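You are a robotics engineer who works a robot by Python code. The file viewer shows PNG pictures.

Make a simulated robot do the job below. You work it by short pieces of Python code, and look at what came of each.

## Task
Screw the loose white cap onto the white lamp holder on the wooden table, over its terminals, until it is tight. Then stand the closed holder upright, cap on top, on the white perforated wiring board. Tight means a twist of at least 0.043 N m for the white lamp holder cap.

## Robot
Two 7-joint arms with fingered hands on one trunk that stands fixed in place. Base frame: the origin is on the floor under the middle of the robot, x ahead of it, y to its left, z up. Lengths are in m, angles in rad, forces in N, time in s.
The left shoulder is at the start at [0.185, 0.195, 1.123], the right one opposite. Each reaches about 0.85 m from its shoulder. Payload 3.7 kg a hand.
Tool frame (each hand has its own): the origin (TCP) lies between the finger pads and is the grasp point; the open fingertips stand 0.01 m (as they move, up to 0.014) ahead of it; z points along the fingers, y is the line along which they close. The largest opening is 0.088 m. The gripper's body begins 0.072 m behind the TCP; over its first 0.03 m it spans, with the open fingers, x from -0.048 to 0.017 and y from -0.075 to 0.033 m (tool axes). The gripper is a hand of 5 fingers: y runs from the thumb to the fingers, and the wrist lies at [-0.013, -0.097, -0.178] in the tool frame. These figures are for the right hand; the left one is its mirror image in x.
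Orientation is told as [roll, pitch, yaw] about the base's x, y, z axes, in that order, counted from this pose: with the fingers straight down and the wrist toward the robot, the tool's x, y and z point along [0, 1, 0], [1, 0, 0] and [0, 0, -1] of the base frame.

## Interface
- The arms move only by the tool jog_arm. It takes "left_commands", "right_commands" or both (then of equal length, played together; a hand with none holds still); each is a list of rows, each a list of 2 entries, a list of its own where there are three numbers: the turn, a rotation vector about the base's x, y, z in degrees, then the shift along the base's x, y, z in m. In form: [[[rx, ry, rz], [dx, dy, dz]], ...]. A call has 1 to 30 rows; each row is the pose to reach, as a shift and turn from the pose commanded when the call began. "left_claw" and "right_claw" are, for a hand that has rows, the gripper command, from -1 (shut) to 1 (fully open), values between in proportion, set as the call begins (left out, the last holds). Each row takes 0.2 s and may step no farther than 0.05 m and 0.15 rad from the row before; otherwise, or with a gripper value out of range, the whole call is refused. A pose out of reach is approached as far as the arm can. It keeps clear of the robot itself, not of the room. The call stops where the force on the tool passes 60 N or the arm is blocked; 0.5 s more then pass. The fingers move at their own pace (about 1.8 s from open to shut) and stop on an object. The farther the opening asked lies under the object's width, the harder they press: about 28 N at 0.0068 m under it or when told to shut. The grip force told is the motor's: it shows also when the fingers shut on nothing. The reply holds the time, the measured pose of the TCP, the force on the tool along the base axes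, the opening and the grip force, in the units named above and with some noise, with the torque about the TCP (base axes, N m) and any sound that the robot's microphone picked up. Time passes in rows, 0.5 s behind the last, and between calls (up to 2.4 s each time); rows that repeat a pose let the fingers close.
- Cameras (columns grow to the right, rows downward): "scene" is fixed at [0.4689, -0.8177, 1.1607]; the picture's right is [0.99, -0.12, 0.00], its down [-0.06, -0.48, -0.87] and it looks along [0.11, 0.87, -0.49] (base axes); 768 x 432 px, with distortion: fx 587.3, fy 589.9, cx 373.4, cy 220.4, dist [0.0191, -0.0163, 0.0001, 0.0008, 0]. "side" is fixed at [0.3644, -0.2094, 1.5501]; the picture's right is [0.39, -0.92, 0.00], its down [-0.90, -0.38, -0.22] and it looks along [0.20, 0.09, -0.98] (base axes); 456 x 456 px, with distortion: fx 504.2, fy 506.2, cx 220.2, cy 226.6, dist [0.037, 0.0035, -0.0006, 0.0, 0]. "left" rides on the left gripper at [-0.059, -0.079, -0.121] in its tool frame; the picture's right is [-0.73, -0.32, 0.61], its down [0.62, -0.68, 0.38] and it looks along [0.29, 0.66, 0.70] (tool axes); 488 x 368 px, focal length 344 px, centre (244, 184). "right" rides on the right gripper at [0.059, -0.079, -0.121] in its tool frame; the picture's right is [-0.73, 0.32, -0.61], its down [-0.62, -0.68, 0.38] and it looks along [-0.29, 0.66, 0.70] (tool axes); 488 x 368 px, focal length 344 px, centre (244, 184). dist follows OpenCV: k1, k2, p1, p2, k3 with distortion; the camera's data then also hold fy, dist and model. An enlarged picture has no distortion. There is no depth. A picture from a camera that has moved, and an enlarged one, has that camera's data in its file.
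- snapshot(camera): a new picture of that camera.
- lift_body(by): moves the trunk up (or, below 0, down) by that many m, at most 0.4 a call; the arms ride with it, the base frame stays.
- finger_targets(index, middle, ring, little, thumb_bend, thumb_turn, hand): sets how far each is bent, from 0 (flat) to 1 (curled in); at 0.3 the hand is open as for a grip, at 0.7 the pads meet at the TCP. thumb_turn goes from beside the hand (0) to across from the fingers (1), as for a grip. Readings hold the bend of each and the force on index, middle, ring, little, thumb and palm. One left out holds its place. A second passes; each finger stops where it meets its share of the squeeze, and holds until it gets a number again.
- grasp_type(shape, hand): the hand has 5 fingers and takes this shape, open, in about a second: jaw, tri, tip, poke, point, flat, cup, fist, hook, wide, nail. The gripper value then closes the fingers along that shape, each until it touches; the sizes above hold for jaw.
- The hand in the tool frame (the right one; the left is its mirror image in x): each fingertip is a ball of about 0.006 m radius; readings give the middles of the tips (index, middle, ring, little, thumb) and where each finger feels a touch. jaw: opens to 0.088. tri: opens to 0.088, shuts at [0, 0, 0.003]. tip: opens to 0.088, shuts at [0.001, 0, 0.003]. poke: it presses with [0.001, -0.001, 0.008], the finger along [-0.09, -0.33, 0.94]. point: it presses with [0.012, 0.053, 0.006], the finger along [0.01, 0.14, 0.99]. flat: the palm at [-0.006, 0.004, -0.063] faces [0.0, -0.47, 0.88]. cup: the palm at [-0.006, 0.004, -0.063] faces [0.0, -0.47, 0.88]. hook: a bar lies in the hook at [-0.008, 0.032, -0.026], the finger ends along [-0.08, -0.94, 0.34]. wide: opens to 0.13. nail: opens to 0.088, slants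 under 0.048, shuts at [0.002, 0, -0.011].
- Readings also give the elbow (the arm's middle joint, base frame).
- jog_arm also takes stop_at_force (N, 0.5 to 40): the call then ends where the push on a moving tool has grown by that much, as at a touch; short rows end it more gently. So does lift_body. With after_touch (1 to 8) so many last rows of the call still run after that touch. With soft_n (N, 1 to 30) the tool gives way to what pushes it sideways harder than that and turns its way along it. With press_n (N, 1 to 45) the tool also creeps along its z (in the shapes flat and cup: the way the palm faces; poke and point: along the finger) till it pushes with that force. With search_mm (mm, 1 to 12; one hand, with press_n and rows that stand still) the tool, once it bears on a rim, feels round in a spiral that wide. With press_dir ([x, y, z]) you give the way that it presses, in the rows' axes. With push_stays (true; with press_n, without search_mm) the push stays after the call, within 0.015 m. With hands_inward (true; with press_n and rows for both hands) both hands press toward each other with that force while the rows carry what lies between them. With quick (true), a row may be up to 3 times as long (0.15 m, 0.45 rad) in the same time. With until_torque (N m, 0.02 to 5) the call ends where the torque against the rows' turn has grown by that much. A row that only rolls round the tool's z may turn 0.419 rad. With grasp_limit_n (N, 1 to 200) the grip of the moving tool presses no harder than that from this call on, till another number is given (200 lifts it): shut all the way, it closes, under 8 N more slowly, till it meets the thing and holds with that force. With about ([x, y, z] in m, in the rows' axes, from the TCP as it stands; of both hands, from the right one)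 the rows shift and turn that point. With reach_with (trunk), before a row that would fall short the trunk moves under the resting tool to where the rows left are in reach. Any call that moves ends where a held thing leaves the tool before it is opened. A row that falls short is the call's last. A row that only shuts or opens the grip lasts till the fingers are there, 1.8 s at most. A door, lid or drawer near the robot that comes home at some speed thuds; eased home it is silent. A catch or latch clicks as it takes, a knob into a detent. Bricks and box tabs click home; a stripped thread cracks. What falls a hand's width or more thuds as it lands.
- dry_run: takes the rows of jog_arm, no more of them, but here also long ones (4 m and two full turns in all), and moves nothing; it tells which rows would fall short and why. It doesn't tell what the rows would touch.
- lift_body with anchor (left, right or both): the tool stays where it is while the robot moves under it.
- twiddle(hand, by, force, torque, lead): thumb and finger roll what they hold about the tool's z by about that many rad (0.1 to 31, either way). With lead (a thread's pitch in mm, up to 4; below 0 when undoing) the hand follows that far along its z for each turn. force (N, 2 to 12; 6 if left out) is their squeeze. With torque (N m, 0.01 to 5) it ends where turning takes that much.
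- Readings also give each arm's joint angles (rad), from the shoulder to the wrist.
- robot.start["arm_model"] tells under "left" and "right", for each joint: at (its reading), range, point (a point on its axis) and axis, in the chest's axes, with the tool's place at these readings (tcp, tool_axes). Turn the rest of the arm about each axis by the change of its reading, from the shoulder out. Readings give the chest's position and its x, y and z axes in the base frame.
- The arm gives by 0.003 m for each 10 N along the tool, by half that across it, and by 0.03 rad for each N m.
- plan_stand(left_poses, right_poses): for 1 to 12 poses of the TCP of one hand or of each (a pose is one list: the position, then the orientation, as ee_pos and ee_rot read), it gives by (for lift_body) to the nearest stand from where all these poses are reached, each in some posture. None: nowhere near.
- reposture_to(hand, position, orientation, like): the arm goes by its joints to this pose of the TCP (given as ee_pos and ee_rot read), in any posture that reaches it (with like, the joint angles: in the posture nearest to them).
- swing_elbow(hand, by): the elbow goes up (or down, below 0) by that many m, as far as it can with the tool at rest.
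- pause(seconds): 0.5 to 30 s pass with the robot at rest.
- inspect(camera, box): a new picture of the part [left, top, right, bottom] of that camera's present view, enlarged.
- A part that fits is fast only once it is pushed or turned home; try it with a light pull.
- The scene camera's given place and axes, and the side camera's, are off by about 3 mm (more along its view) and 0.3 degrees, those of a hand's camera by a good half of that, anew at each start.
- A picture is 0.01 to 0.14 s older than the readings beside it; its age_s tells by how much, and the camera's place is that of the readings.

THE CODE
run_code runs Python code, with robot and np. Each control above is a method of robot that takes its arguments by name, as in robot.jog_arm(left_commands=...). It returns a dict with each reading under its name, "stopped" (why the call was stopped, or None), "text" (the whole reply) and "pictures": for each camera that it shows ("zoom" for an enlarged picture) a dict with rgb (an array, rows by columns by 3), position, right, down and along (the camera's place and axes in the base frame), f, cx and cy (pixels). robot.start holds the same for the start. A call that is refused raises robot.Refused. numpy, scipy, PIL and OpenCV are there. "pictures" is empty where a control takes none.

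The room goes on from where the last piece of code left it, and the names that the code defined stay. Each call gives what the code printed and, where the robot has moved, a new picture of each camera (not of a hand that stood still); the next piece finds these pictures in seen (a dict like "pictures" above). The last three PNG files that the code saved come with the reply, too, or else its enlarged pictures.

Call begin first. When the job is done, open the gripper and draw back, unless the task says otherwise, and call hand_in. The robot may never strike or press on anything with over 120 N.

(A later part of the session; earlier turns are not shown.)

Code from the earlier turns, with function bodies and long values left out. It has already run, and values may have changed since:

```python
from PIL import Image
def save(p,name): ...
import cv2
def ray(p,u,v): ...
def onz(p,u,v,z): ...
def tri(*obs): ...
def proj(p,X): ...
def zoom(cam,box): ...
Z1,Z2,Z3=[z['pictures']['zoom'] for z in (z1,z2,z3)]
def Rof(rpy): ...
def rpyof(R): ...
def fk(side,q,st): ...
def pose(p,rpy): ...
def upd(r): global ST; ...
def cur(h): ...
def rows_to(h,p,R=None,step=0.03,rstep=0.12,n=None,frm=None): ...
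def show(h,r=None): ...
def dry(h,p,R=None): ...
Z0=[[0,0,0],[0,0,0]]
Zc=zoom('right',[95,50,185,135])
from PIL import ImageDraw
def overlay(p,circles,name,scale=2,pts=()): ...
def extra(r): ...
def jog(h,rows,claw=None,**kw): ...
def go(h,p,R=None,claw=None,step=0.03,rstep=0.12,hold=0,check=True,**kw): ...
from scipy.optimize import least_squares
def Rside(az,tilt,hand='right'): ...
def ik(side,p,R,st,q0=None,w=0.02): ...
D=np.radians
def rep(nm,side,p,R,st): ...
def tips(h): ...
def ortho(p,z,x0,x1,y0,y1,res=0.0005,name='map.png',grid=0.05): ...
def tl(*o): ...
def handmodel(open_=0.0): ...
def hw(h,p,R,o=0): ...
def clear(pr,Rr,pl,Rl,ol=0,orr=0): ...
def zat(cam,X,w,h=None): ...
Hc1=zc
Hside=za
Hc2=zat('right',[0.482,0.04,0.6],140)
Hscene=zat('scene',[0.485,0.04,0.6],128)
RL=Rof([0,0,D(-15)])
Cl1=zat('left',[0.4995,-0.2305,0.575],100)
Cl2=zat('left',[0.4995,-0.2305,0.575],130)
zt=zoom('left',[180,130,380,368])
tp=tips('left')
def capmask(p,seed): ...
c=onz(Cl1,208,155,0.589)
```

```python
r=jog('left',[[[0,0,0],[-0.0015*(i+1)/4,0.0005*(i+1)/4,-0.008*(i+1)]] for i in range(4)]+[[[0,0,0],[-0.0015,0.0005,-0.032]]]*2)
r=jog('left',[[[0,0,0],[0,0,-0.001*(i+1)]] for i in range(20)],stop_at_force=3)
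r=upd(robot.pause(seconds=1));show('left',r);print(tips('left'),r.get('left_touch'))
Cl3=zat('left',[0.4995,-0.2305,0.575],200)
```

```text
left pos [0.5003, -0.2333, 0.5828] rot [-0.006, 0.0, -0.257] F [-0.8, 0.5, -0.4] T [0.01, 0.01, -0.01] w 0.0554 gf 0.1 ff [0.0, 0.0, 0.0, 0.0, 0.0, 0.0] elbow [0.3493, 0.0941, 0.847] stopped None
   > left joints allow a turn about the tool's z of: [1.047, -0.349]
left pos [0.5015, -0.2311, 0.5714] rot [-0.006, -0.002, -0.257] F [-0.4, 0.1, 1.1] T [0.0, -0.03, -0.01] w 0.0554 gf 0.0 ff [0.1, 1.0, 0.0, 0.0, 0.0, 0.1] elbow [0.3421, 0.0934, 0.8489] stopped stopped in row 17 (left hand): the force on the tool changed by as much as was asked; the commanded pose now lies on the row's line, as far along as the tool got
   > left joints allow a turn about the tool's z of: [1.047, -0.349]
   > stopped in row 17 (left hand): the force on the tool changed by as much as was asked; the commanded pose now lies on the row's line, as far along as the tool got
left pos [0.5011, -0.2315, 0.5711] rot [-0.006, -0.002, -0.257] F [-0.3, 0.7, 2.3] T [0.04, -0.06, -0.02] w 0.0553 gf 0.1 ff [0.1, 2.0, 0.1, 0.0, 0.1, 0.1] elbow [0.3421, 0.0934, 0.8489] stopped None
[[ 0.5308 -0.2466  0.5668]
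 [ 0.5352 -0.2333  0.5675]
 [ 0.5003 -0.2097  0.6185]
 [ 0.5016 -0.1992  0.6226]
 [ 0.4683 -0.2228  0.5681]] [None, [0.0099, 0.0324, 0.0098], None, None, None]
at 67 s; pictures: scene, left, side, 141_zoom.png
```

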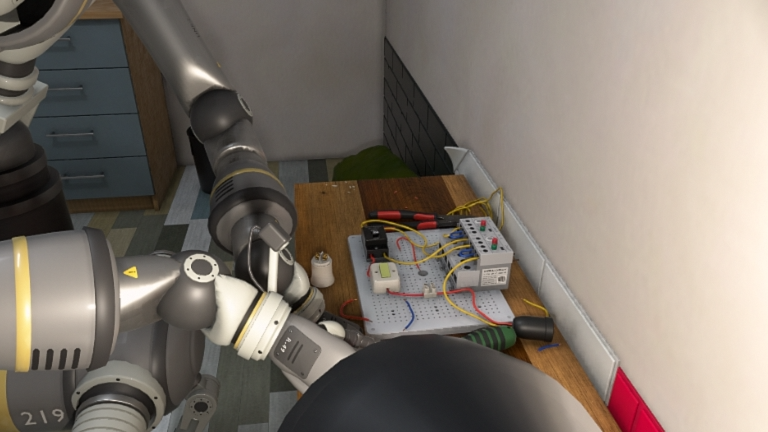

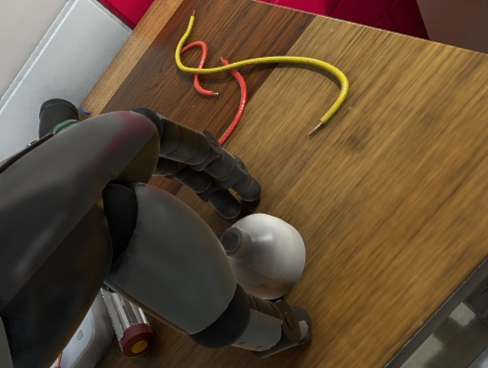

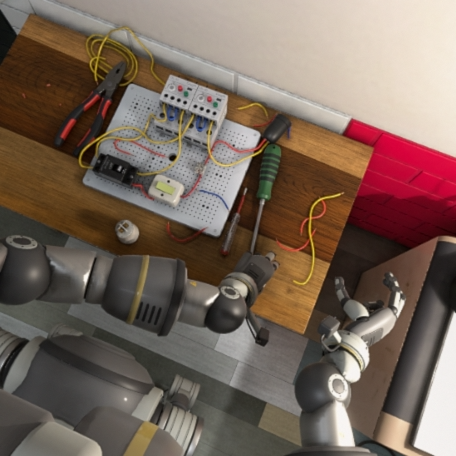

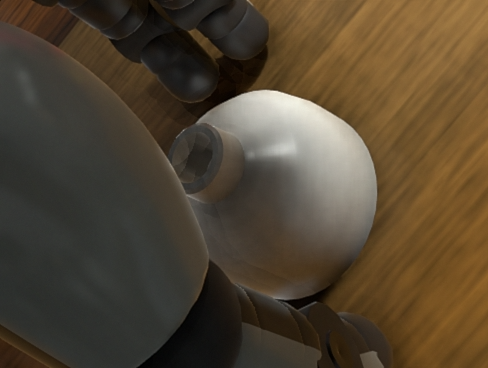

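```python
TZ=0.5613
def fitcap(p,neck,edge,z0,R=None):
    def f(x):
        c=np.array([x[0],x[1],z0+x[2]]);res=list((proj(p,c)[0]-neck)*0.1)
        for e in edge: res.append((np.linalg.norm(onz(p,*e,z0)[:2]-x[:2])-x[3])*1000)
        return res
    s=least_squares(f,[0.5,-0.23,0.03,0.0175],x_scale=0.001);return s.x,np.round(s.fun,2)
print(fitcap(Cl3,(196,158),[(377,195),(374,220),(364,251),(348,273),(325,290),(373,168)],TZ))
print(fitcap(Cl1,(208,155),[(434,205),(430,238),(415,275),(390,305),(355,328),(320,336),(425,160),(405,122)],TZ))
print(fitcap(Cl2,(199,162),[(416,205),(412,245),(395,285),(365,315),(330,331),(408,165)],TZ))
```

```text
(array([ 0.4979, -0.2317,  0.03  ,  0.0168]), array([-0.12,  0.29, -0.08, -0.17,  0.14,  0.14,  0.03, -0.05]))
(array([ 0.4989, -0.2323,  0.03  ,  0.0177]), array([-0.04,  0.09,  0.07,  0.02, -0.01, -0.06,  0.06,  0.03, -0.07, -0.03]))
(array([ 0.4975, -0.2316,  0.0301,  0.0171]), array([-0.11,  0.25, -0.1 , -0.03,  0.13,  0.06,  0.04, -0.09]))
at 67 s; pictures: none, as the robot has not moved
```

```python
r=jog('left',[[[0,0,0],[0,0,0.002]],[[0,0,0],[-0.0025,0,0.003]],[[0,0,0],[-0.0025,0,0.003]],[[0,0,0],[-0.0025,0,0.003]]])
r=upd(robot.pause(seconds=1));show('left',r)
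```

```text
left pos [0.4972, -0.2318, 0.5738] rot [-0.006, 0.0, -0.257] F [0.2, 0.2, -0.4] T [-0.02, 0.04, 0.04] w 0.0559 gf 0.0 ff [0.0, 0.0, 0.1, 0.0, 0.0, 0.0] elbow [0.3426, 0.0927, 0.8452] stopped None
   > left joints allow a turn about the tool's z of: [1.047, -0.349]
left pos [0.4972, -0.2318, 0.5738] rot [-0.006, 0.0, -0.257] F [-0.2, -0.4, 0.3] T [0.04, 0.01, 0.01] w 0.0559 gf 0.0 ff [0.0, 0.0, 0.1, 0.0, 0.1, 0.0] elbow [0.3426, 0.0927, 0.8452] stopped None
at 70 s; pictures: scene, left, side
```

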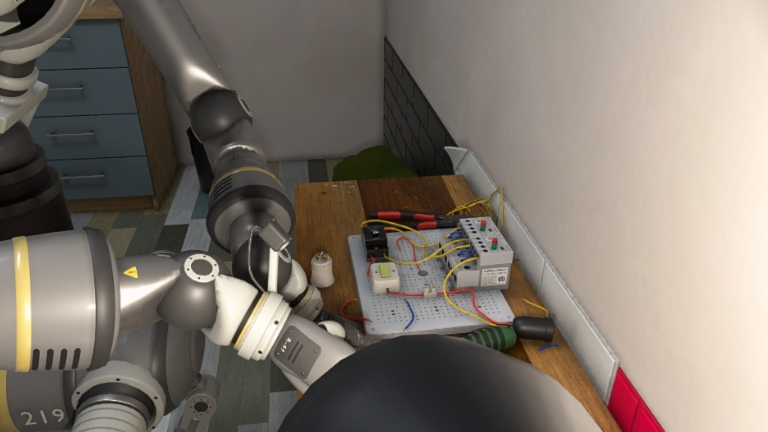

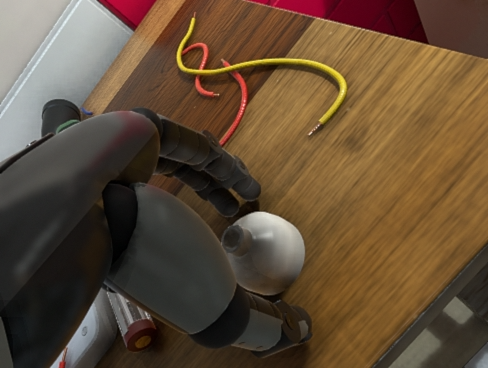

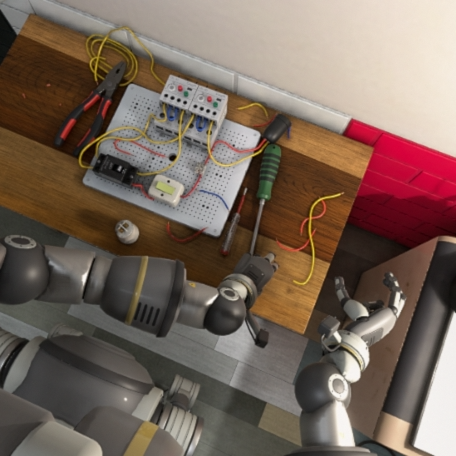

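```python
r=jog('left',[Z0]*5,claw=-0.08,grasp_limit_n=5)
Cg0=zoom('left',[170,170,340,330])
r=jog('left',[Z0]*8,claw=-1,grasp_limit_n=6)
print(r['left_fingertips'],r.get('left_touch'))
Cg1=zoom('left',[170,170,340,330]);PCG=cur('left')
```

```text
left pos [0.4972, -0.2318, 0.5737] rot [-0.006, 0.0, -0.257] F [-0.4, -0.3, 0.2] T [-0.01, -0.03, -0.03] w 0.0398 gf 0.0 ff [0.1, 0.0, 0.1, 0.0, 0.1, 0.0] elbow [0.3426, 0.0927, 0.8452] stopped None
   > left joints allow a turn about the tool's z of: [1.047, -0.349]
left pos [0.4972, -0.2318, 0.5737] rot [-0.006, 0.0, -0.257] F [0.7, 1.0, 0.2] T [0.03, 0.0, -0.01] w 0.0259 gf 5.7 ff [3.3, 3.2, 0.0, 0.0, 6.2, 0.0] elbow [0.3426, 0.0927, 0.8452] stopped None
   > left joints allow a turn about the tool's z of: [1.047, -0.349]
[[-0.0064, 0.0178, 0.0039], [0.0068, 0.0201, 0.0038], [0.0207, -0.0066, -0.0536], [0.0306, -0.0049, -0.0582], [-0.0001, -0.0212, 0.0032]] [[-0.0063, 0.0153, 0.0034], [0.0061, 0.0164, 0.0027], None, None, [0.0012, -0.0164, 0.0023]]
at 74 s; pictures: scene, left, side, 147_zoom.png, 149_zoom.png
```

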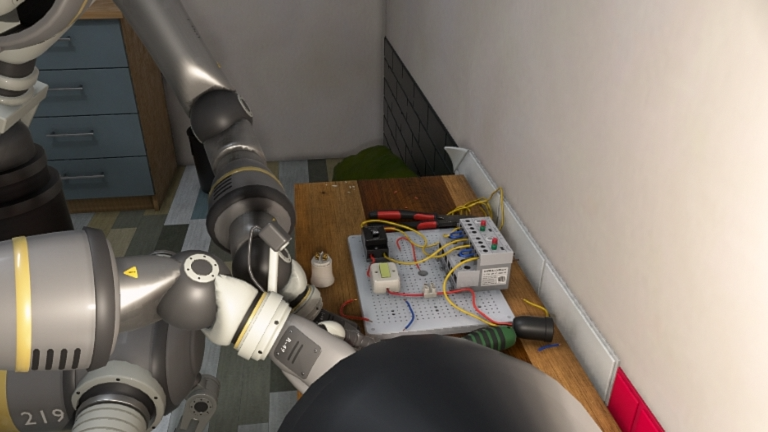

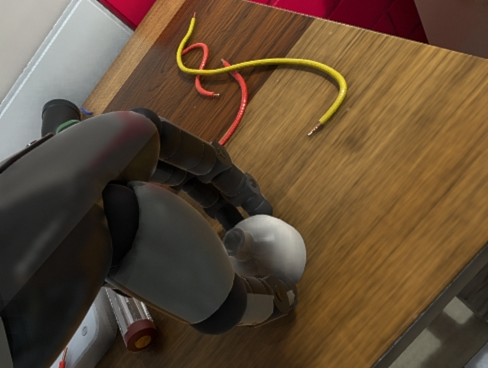

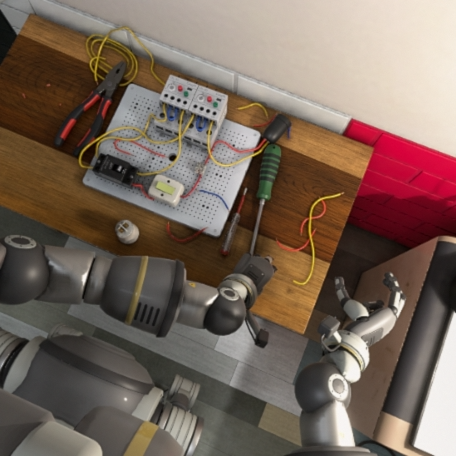

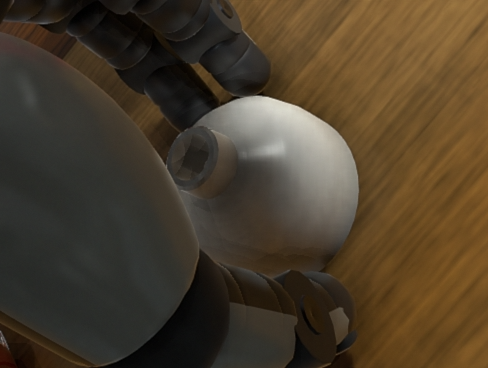

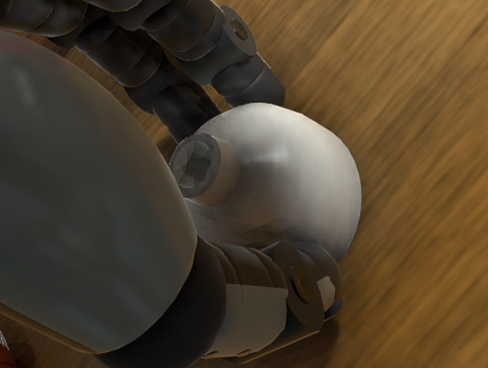

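```python
r=jog('left',[[[0,0,0],[0,0,0.005*(i+1)]] for i in range(4)]+[[[0,0,0],[0,0,0.02+0.015*(i+1)]] for i in range(5)])
Cg2=zoom('left',[170,170,340,330])
r=go('left',[0.50,-0.10,0.69],Rof([0,0,0]),step=0.025,hold=2)
Cg3=zoom('left',[170,170,340,330])
print(r['left_fingertips'])
p,R=cur('left');zb=zat('scene',p,100)
```

```text
left pos [0.4967, -0.2313, 0.6675] rot [-0.005, 0.0, -0.256] F [0.6, 0.6, -0.3] T [0.01, 0.02, -0.02] w 0.0259 gf 5.7 ff [3.3, 3.2, 0.0, 0.0, 6.1, 0.0] elbow [0.3765, 0.1154, 0.8587] stopped None
   > left joints allow a turn about the tool's z of: [2.443, -0.524]
left pos [0.4993, -0.0999, 0.6909] rot [0.001, 0.003, -0.004] F [0.6, -0.5, -0.6] T [0.03, -0.03, 0.01] w 0.026 gf 6.0 ff [3.4, 2.8, 0.1, 0.0, 5.9, 0.0] elbow [0.3718, 0.2202, 0.8499] stopped None
   > left joints allow a turn about the tool's z of: [4.538, -1.047]
[[-0.0064, 0.0178, 0.0039], [0.0068, 0.0201, 0.0038], [0.0207, -0.0032, -0.0557], [0.031, -0.0053, -0.06], [-0.0008, -0.0207, 0.003]]
at 78 s; pictures: scene, left, side, 152_zoom.png, 155_zoom.png, 157_zoom.png
```

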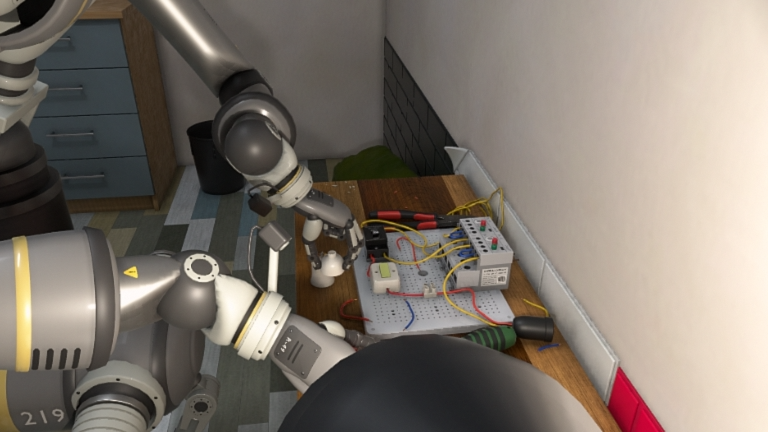

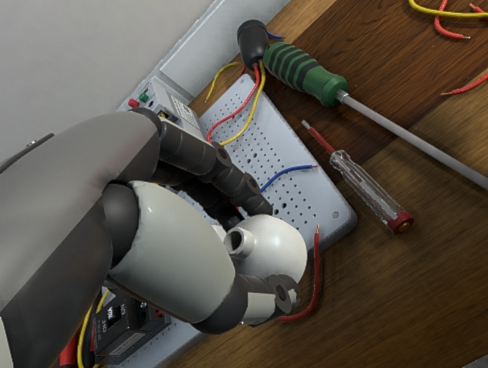

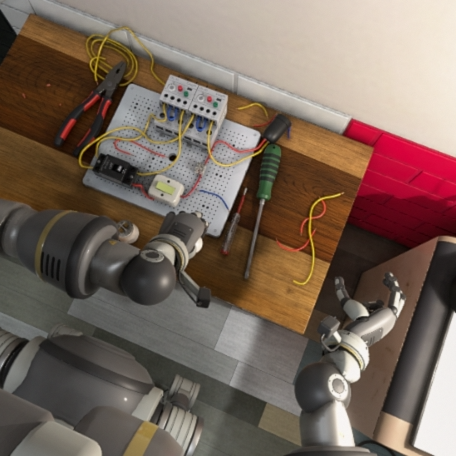

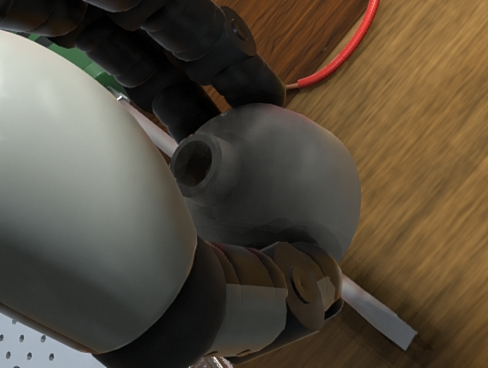

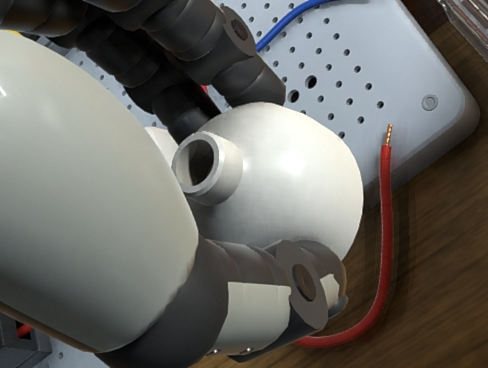

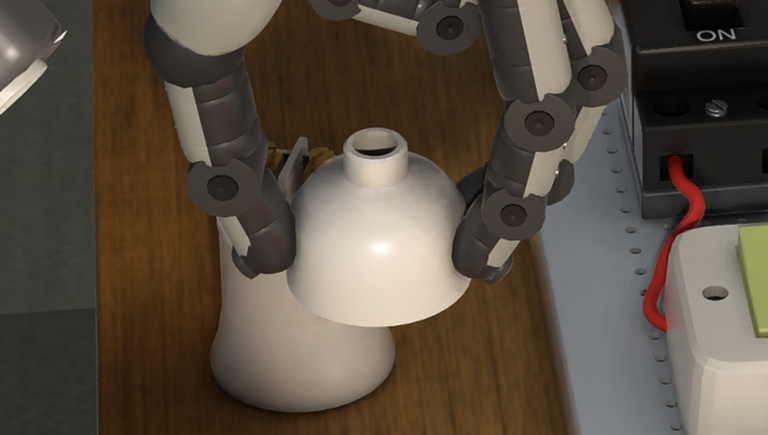

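```python
CapScene=zb;PCapScene=cur('left')
r=go('left',[0.484,0.04,0.70],Rof([0,0,0]),step=0.025,hold=3)
Hl1=zat('left',[0.482,0.04,0.6],110)
r=go('left',[0.50,0.19,0.72],Rof([0,0,0]),step=0.025,hold=3)
Hl2=zat('left',[0.482,0.04,0.6],90)
print('right cam',tri((Hc1,207,143),(Hc2,182,149),(Hside,202,229)),tri((Hc1,213,104),(Hc2,203,75),(Hside,232,196)))
print('fixed',tri((Hscene,361,162),(Hside,202,229)),tri((Hscene,406,168),(Hside,232,196)))
```

```text
left pos [0.483, 0.0392, 0.6993] rot [0.001, 0.003, -0.004] F [-0.1, 0.3, 0.1] T [-0.02, 0.0, -0.01] w 0.0257 gf 6.0 ff [3.3, 2.9, 0.0, 0.1, 5.8, 0.1] elbow [0.3398, 0.3569, 0.8782] stopped None
   > left joints allow a turn about the tool's z of: [1.571, -1.571]
left pos [0.5019, 0.1899, 0.7197] rot [0.0, -0.006, 0.004] F [-0.3, -0.4, -0.3] T [0.02, -0.03, 0.01] w 0.0257 gf 6.1 ff [3.3, 2.9, 0.0, 0.0, 5.8, 0.0] elbow [0.287, 0.475, 0.9698] stopped None
   > left joints allow a turn about the tool's z of: [4.712, -1.571]
right cam (array([0.4791, 0.0432, 0.6181]), [0.0005, 0.0005, 0.0003]) (array([0.4925, 0.0391, 0.6178]), [0.0005, 0.0005, 0.0004])
fixed (array([0.4789, 0.0432, 0.6191]), [0.0002, 0.0002]) (array([0.4919, 0.0392, 0.6187]), [0.0006, 0.0006])
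at 82 s; pictures: scene, left, side, 162_zoom.png, 166_zoom.png
```

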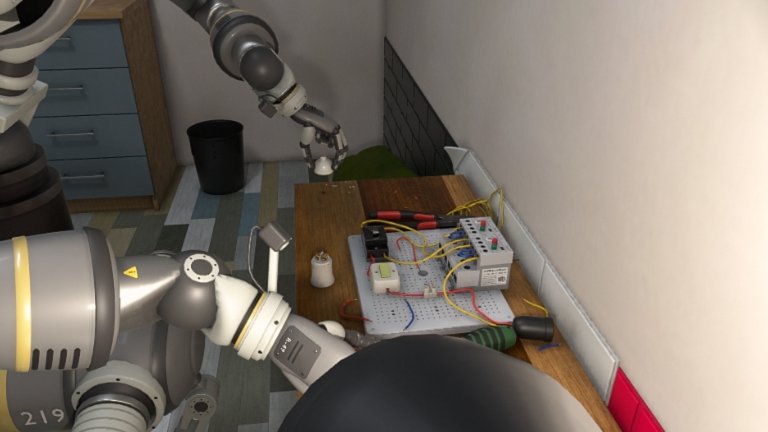

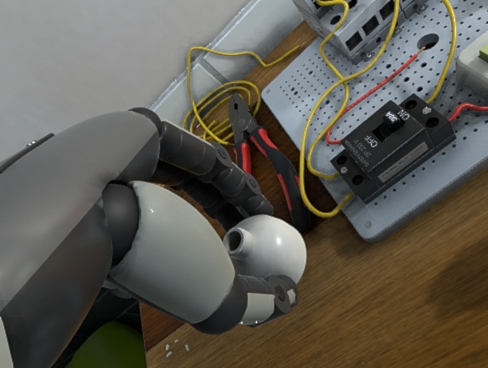

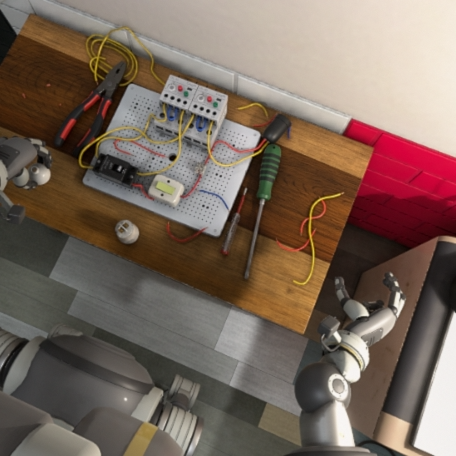

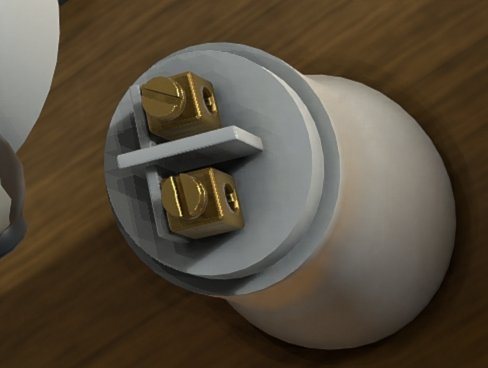

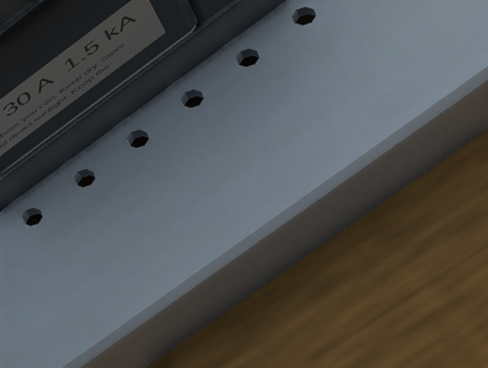

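```python
HW=np.array([0.4856,0.0412])
RW=Rside(D(55),D(35))
T=np.array([HW[0],HW[1],TZ+0.018])-0.002*RW[:,2]
r=go('right',[0.49,-0.12,0.69],RW,step=0.03)
r=go('right',T-0.07*RW[:,2]+[0,0,0.01],RW,step=0.02,hold=2)
r=go('right',T-0.025*RW[:,2]+[0,0,0.002],RW,step=0.012,hold=2)
print(T-0.025*RW[:,2]+[0,0,0.002])
r=go('right',T,RW,step=0.004,hold=2,stop_at_force=4)
r=upd(robot.pause(seconds=1));show('right',r);print(T)
za=zat('side',[0.485,0.04,0.6],76);tp=tips('right');print(tp)
overlay(za,[((HW[0],HW[1],TZ+0.018),0.018,'green')]+[(t,0.006,'red') for t in tp[[0,1,4]]],'o1.png',pts=[((HW[0],HW[1],TZ+0.018),'green')])
zb=zat('scene',[0.485,0.04,0.6],128);save(zb,'o2.png')
```

```text
right pos [0.4885, -0.1198, 0.6888] rot [0.96, -0.004, -0.612] F [-0.4, -0.4, -0.9] T [0.04, 0.0, 0.02] w 0.0626 gf 0.1 ff [0.0, 0.0, 0.0, 0.1, 0.0, 0.0] elbow [0.096, -0.3833, 0.8618] stopped None
   > right joints allow a turn about the tool's z of: [2.443, -0.349]
right pos [0.4533, -0.0057, 0.6301] rot [0.958, 0.003, -0.613] F [-0.6, 0.4, -0.7] T [0.03, -0.01, 0.01] w 0.0626 gf 0.0 ff [0.0, 0.0, 0.0, 0.0, 0.1, 0.0] elbow [0.0638, -0.264, 0.8188] stopped None
   > right joints allow a turn about the tool's z of: [1.92, -5.061]
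right pos [0.4729, 0.0228, 0.5989] rot [0.958, 0.0, -0.603] F [0.6, 1.2, 0.3] T [-0.03, 0.07, -0.01] w 0.0626 gf 0.1 ff [0.0, 0.0, 0.0, 0.0, 0.0, 0.0] elbow [0.087, -0.2328, 0.8056] stopped None
   > right joints allow a turn about the tool's z of: [1.745, -5.236]
[0.4729 0.0231 0.5968]
right pos [0.4845, 0.0378, 0.5803] rot [0.957, 0.0, -0.615] F [-0.3, -0.7, 0.6] T [-0.04, 0.01, 0.03] w 0.0626 gf 0.1 ff [0.1, 0.0, 0.0, 0.0, 0.1, 0.0] elbow [0.1008, -0.2044, 0.8023] stopped None
   > right joints allow a turn about the tool's z of: [1.571, -5.236]
right pos [0.4844, 0.0377, 0.5803] rot [0.959, 0.001, -0.612] F [-0.9, -0.3, 0.2] T [0.0, 0.02, 0.03] w 0.0626 gf 0.1 ff [0.0, 0.0, 0.0, 0.0, 0.0, 0.0] elbow [0.1008, -0.2044, 0.8023] stopped None
[0.4847 0.0399 0.5804]
[[ 0.5195  0.0217  0.5845]
 [ 0.5149  0.0144  0.573 ]
 [ 0.4502  0.0001  0.5898]
 [ 0.4438 -0.0071  0.5848]
 [ 0.4544  0.0607  0.579 ]]
at 91 s; pictures: scene, right, side, o1.png, o2.png
```

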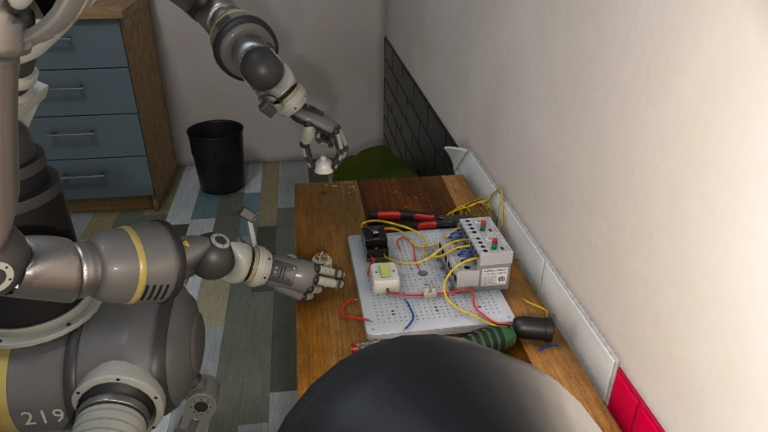

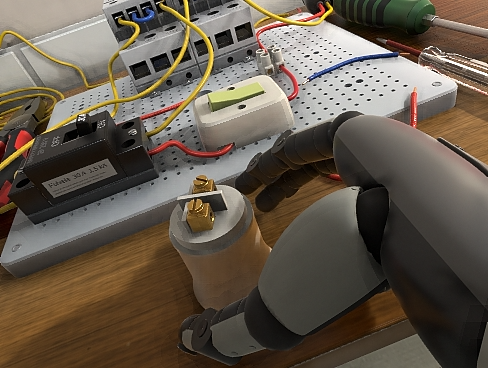

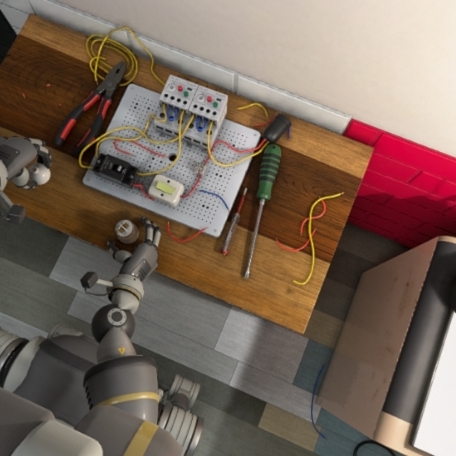

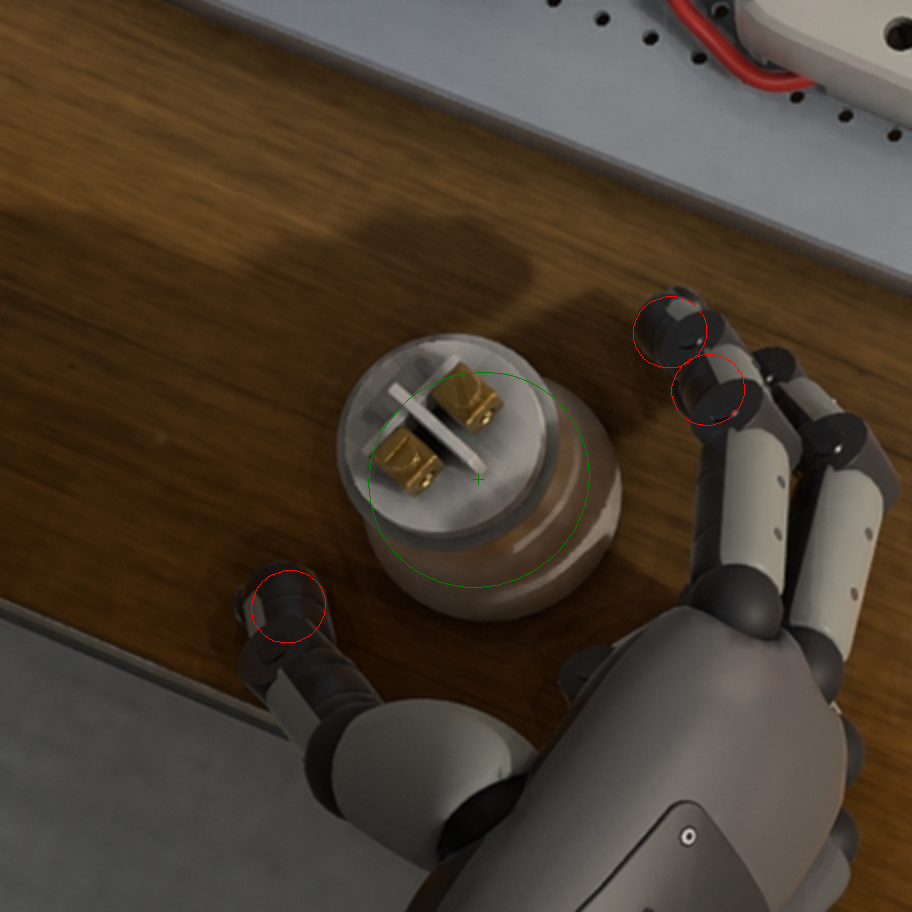

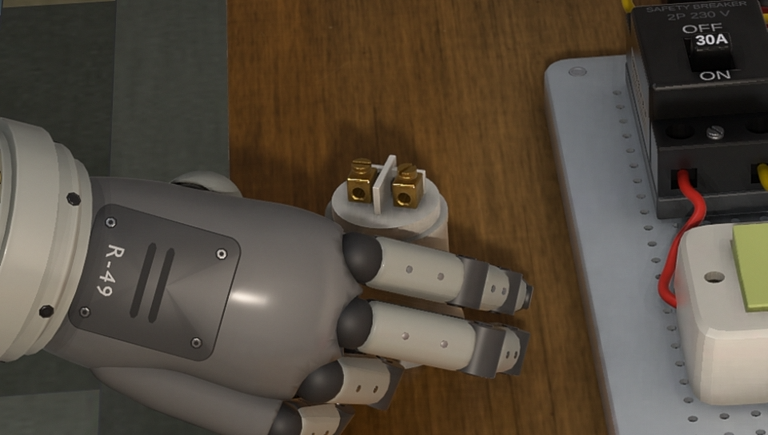

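```python
r=jog('right',[[[0,0,0],[0.0,0.001,0]]]*3)
r=jog('right',[Z0]*6,claw=0.0,grasp_limit_n=6)
r=jog('right',[Z0]*8,claw=-1,grasp_limit_n=12)
r=upd(robot.pause(seconds=1));show('right',r)
print(r['right_fingertips'],r['right_touch'])
za=zat('side',[0.485,0.04,0.6],76);zb=zat('scene',[0.485,0.04,0.6],128);zc=zoom('right',[140,150,290,300])
```

```text
right pos [0.4853, 0.0386, 0.5789] rot [0.96, 0.001, -0.615] F [0.2, 0.2, -0.5] T [0.01, -0.03, -0.05] w 0.0626 gf 0.1 ff [0.0, 0.1, 0.1, 0.0, 0.0, 0.0] elbow [0.1011, -0.2077, 0.7998] stopped None
   > right joints allow a turn about the tool's z of: [1.571, -5.236]
right pos [0.4853, 0.0385, 0.579] rot [0.958, 0.002, -0.613] F [-0.3, 1.1, -0.4] T [0.01, 0.02, 0.02] w 0.0442 gf 0.0 ff [0.0, 0.1, 0.0, 0.0, 0.0, 0.0] elbow [0.1011, -0.2077, 0.7998] stopped None
   > right joints allow a turn about the tool's z of: [1.571, -5.236]
right pos [0.4854, 0.0385, 0.5791] rot [0.958, 0.002, -0.613] F [-0.1, 0.3, 0.7] T [-0.01, -0.02, -0.02] w 0.0303 gf 12.0 ff [5.2, 6.0, 0.0, 0.0, 10.8, 0.0] elbow [0.1011, -0.2077, 0.7998] stopped None
   > right joints allow a turn about the tool's z of: [1.571, -5.236]
right pos [0.4854, 0.0386, 0.5791] rot [0.958, 0.002, -0.613] F [1.0, 0.4, -0.4] T [-0.03, 0.0, -0.01] w 0.0302 gf 12.1 ff [5.1, 6.0, 0.0, 0.0, 11.0, 0.0] elbow [0.1011, -0.2077, 0.7998] stopped None
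[[0.0069, 0.0195, 0.0027], [-0.0079, 0.0211, 0.0029], [-0.0215, -0.0036, -0.055], [-0.0314, -0.0056, -0.0591], [0.0004, -0.0227, 0.0025]] [[0.0077, 0.0154, 0.0047], [-0.0076, 0.0176, 0.0034], None, None, [0.0002, -0.0186, 0.0031]]
at 97 s; pictures: scene, right, side, 187_zoom.png, 189_zoom.png, 190_zoom.png
```

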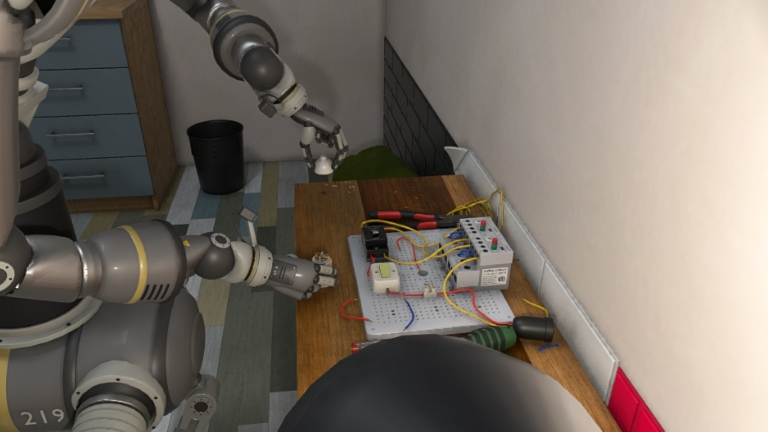

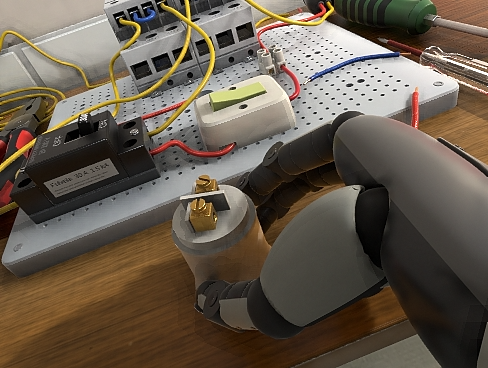

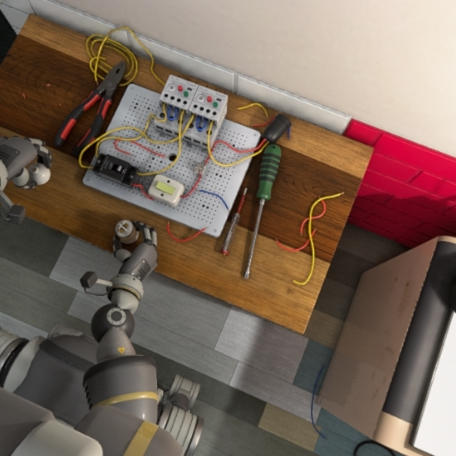

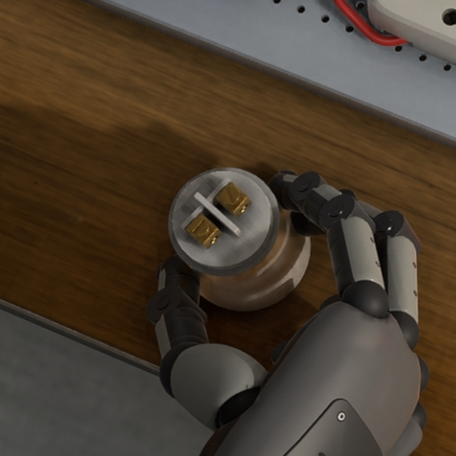

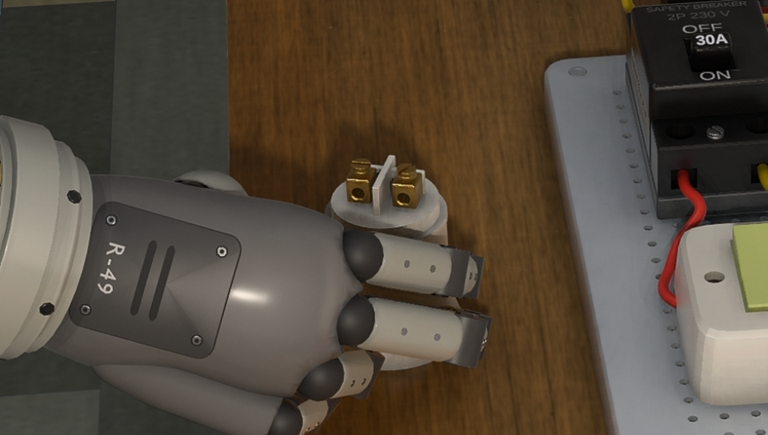

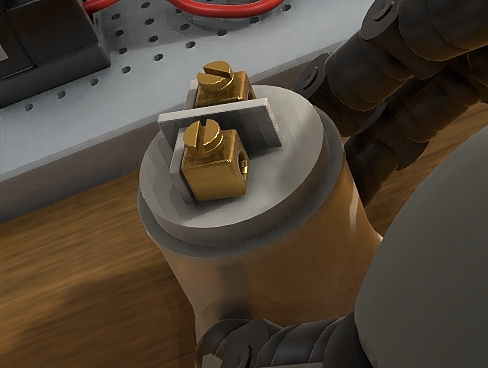

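```python
HA,HB,HCc=za,zb,zc
RL=Rof([0,0,D(25)])
r=go('left',[HW[0],HW[1],0.70],RL,step=0.025,hold=2);show('right',r)
r=go('left',[HW[0],HW[1],0.66],RL,step=0.01,hold=2,stop_at_force=4);show('right',r)
dry('left',[HW[0],HW[1],0.615],RL)
zb=zat('scene',[0.42,0.04,0.70],260)
```

```text
left pos [0.4863, 0.0406, 0.7035] rot [0.003, 0.002, 0.433] F [-0.6, -0.5, 0.9] T [0.01, -0.04, 0.04] w 0.0263 gf 6.6 ff [2.9, 3.3, 0.1, 0.0, 5.8, 0.0] elbow [0.335, 0.3133, 0.8503] stopped None
   > left joints allow a turn about the tool's z of: [2.094, -0.175]
right pos [0.4853, 0.0384, 0.5791] rot [0.959, 0.001, -0.615] F [0.7, 0.0, 0.3] T [0.02, -0.05, -0.02] w 0.03 gf 11.9 ff [5.1, 5.9, 0.0, 0.0, 11.2, 0.0] elbow [0.1011, -0.2077, 0.7998] stopped None
left pos [0.4863, 0.0421, 0.6584] rot [0.003, 0.003, 0.441] F [-0.5, -0.7, -0.3] T [-0.04, -0.02, 0.0] w 0.0266 gf 5.9 ff [3.0, 2.8, 0.0, 0.0, 5.7, 0.0] elbow [0.3255, 0.3167, 0.8434] stopped None
   > left joints allow a turn about the tool's z of: [2.094, -1.222]
right pos [0.4853, 0.0385, 0.5792] rot [0.959, 0.001, -0.615] F [0.3, 0.9, 0.7] T [0.02, -0.03, 0.01] w 0.03 gf 11.6 ff [5.1, 6.1, 0.0, 0.0, 11.0, 0.1] elbow [0.1011, -0.2077, 0.7998] stopped None
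every row is in reach
left fingertips at the last pose, as now bent (base frame): [[0.505, 0.042, 0.61], [0.5, 0.056, 0.61], [0.472, 0.059, 0.668], [0.467, 0.068, 0.673], [0.466, 0.032, 0.61]]
at 101 s; pictures: scene, left, side, 198_zoom.png
```

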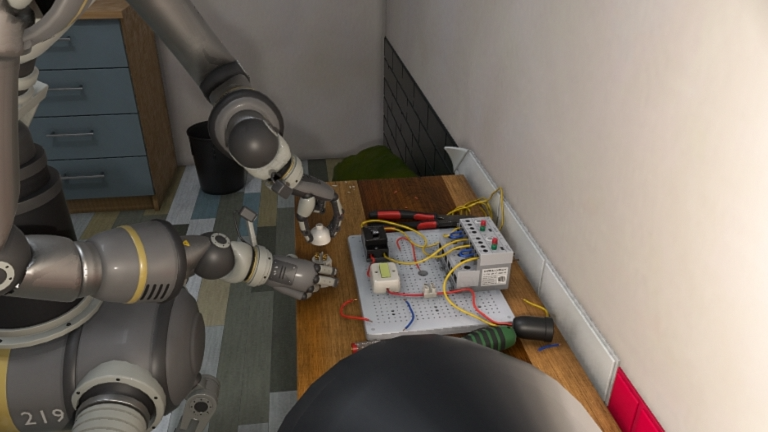

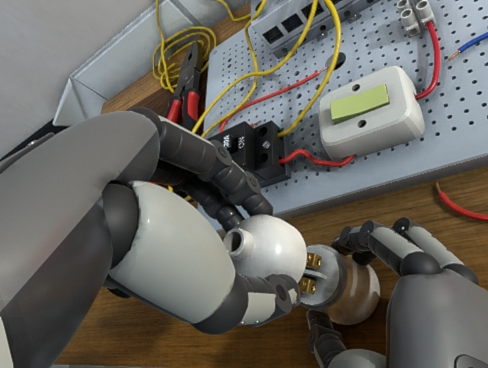

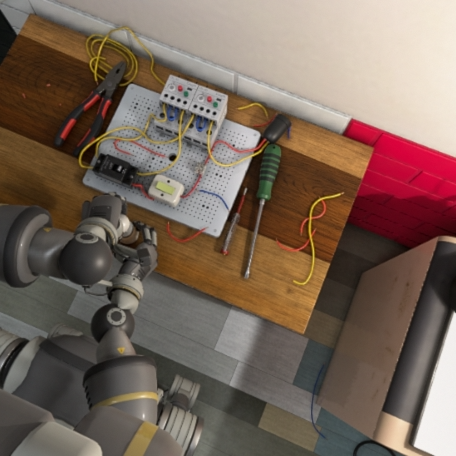

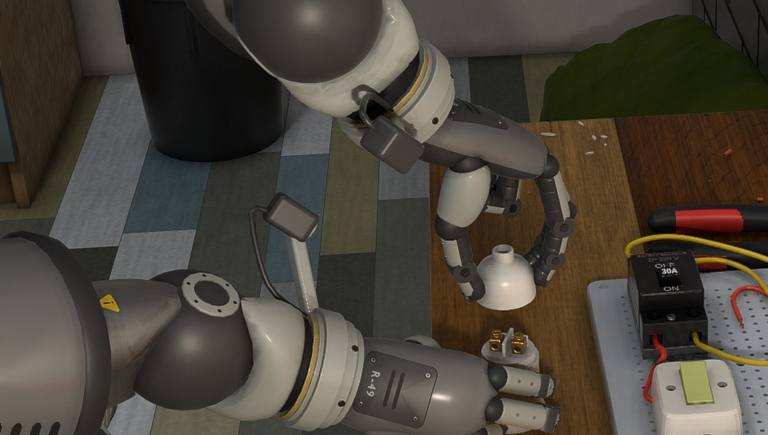

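```python
r=jog('left',[[[0,0,0],[0,0,-0.004*(i+1)]] for i in range(5)]+[[[0,0,0],[0,0,-0.02]]]*2,stop_at_force=3)
r=upd(robot.pause(seconds=1));show('left',r);show('right',r)
def three(z=0.622,save_=True):
    X=[HW[0],HW[1],z]
    a=zat('scene',X,64,54);b=zat('right',X,190);c=zat('left',X,170)
    return a,b,c
A1,B1,C1=three()
```

```text
left pos [0.4853, 0.0439, 0.6359] rot [0.003, 0.002, 0.443] F [0.6, -0.2, -1.0] T [0.01, 0.04, 0.01] w 0.0278 gf 5.9 ff [3.2, 3.6, 0.0, 0.0, 6.5, 0.0] elbow [0.3194, 0.312, 0.8389] stopped None
   > left joints allow a turn about the tool's z of: [2.094, -0.524]
left pos [0.4853, 0.044, 0.6358] rot [0.003, 0.002, 0.443] F [-0.8, -0.1, 0.8] T [0.01, 0.03, 0.02] w 0.0278 gf 5.9 ff [3.3, 3.7, 0.0, 0.1, 6.5, 0.1] elbow [0.3194, 0.312, 0.8389] stopped None
right pos [0.4853, 0.0385, 0.5791] rot [0.959, 0.001, -0.615] F [0.4, -0.7, 1.3] T [-0.01, -0.01, 0.04] w 0.0294 gf 12.4 ff [5.0, 5.8, 0.0, 0.0, 10.8, 0.1] elbow [0.1011, -0.2077, 0.7998] stopped None
at 104 s; pictures: scene, left, side, 203_zoom.png, 205_zoom.png, 207_zoom.png
```

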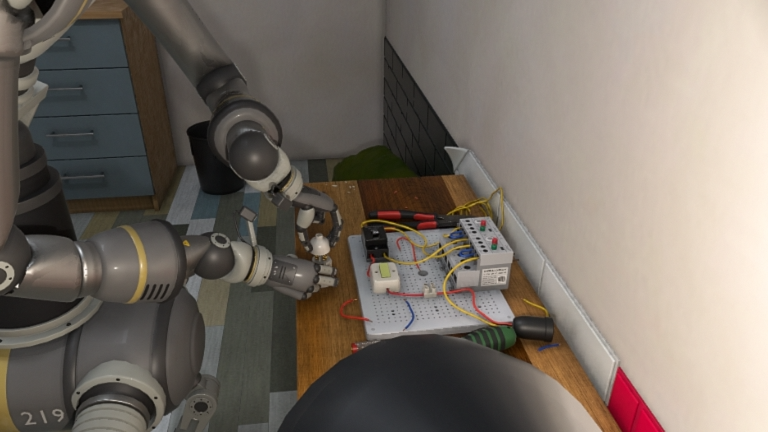

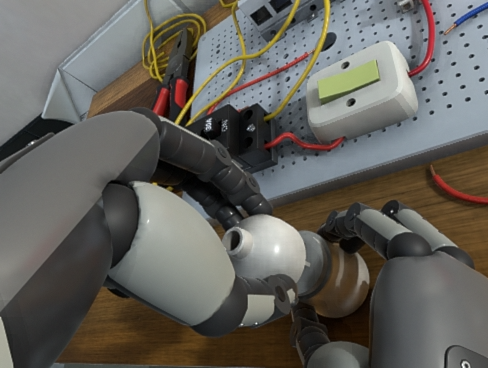

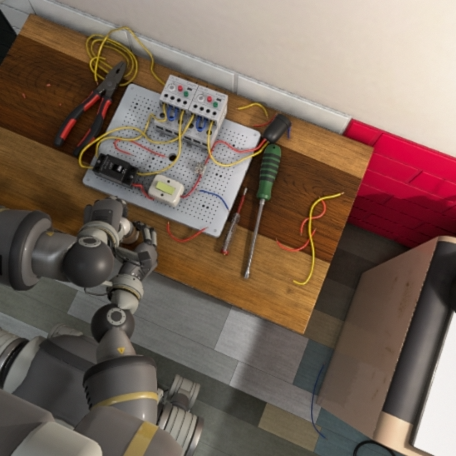

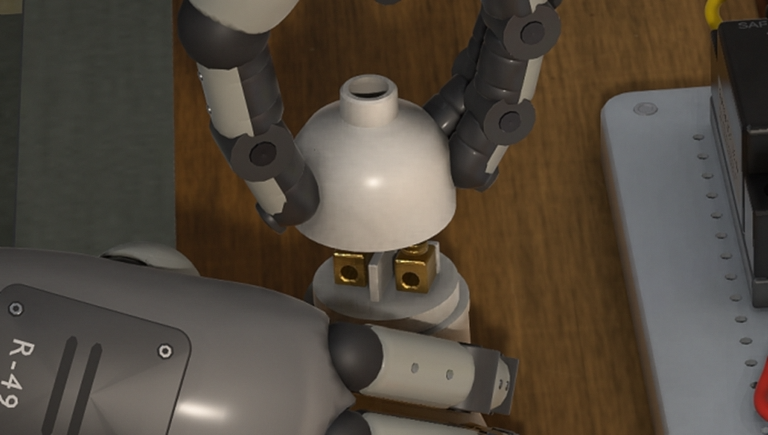

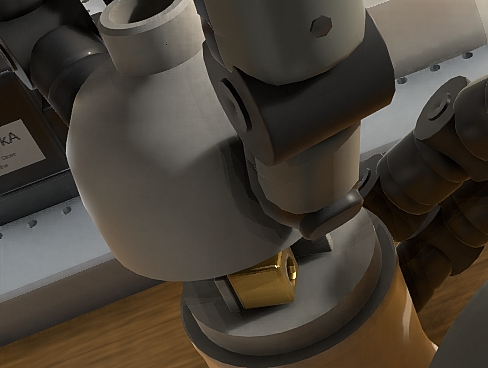

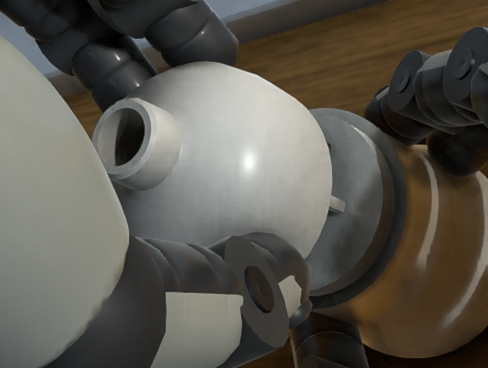

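```python
def planept(p,uv,c,n):
    o,d=ray(p,*uv);return o+d*((c-o)@n)/(d@n)
def circres(p,pts,c,n,R):
    # pixel distance to projected circle
    t=np.linspace(0,2*np.pi,721);u=np.cross(n,[0,1,0]);u/=np.linalg.norm(u);v=np.cross(n,u)
    q=proj(p,c+R*(np.outer(np.cos(t),u)+np.outer(np.sin(t),v)));cen=q.mean(0);out=[]
    for e in pts:
        d=np.linalg.norm(q-e,axis=1);i=d.argmin();tan=q[(i+1)%720]-q[(i-1)%720];nn=np.array([tan[1],-tan[0]]);nn/=np.linalg.norm(nn)
        if nn@(q[i]-cen)<0:nn=-nn
        out.append((e-q[i])@nn)
    sc=np.linalg.norm(c-np.array(p['position']))/p['f']*1000
    return np.array(out)*sc
def big(p,name,box=None,s=3,gamma=0.6):
    im=(255*(p['rgb']/255.)**gamma).astype(np.uint8);im=Image.fromarray(im)
    box=box or (0,0,*im.size);im=im.crop(box).resize(((box[2]-box[0])*s,(box[3]-box[1])*s),Image.BICUBIC);d=ImageDraw.Draw(im)
    for x in range(int(np.ceil(box[0]/20))*20,box[2],20):
        d.text(((x-box[0])*s,0),str(x),fill='cyan')
        for y in range(int(np.ceil(box[1]/20))*20,box[3],20):
            u,v=(x-box[0])*s,(y-box[1])*s;d.ellipse([u-1,v-1,u+1,v+1],fill='red')
    for y in range(int(np.ceil(box[1]/20))*20,box[3],20): d.text((0,(y-box[1])*s),str(y),fill='cyan')
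    im.save(name)
big(A1,'o1.png',(260,60,520,360),3);big(B1,'o2.png',(50,0,430,368),3);big(C1,'o3.png',(80,50,440,330),3)
```

```text
at 104 s; pictures: o1.png, o2.png, o3.png
```

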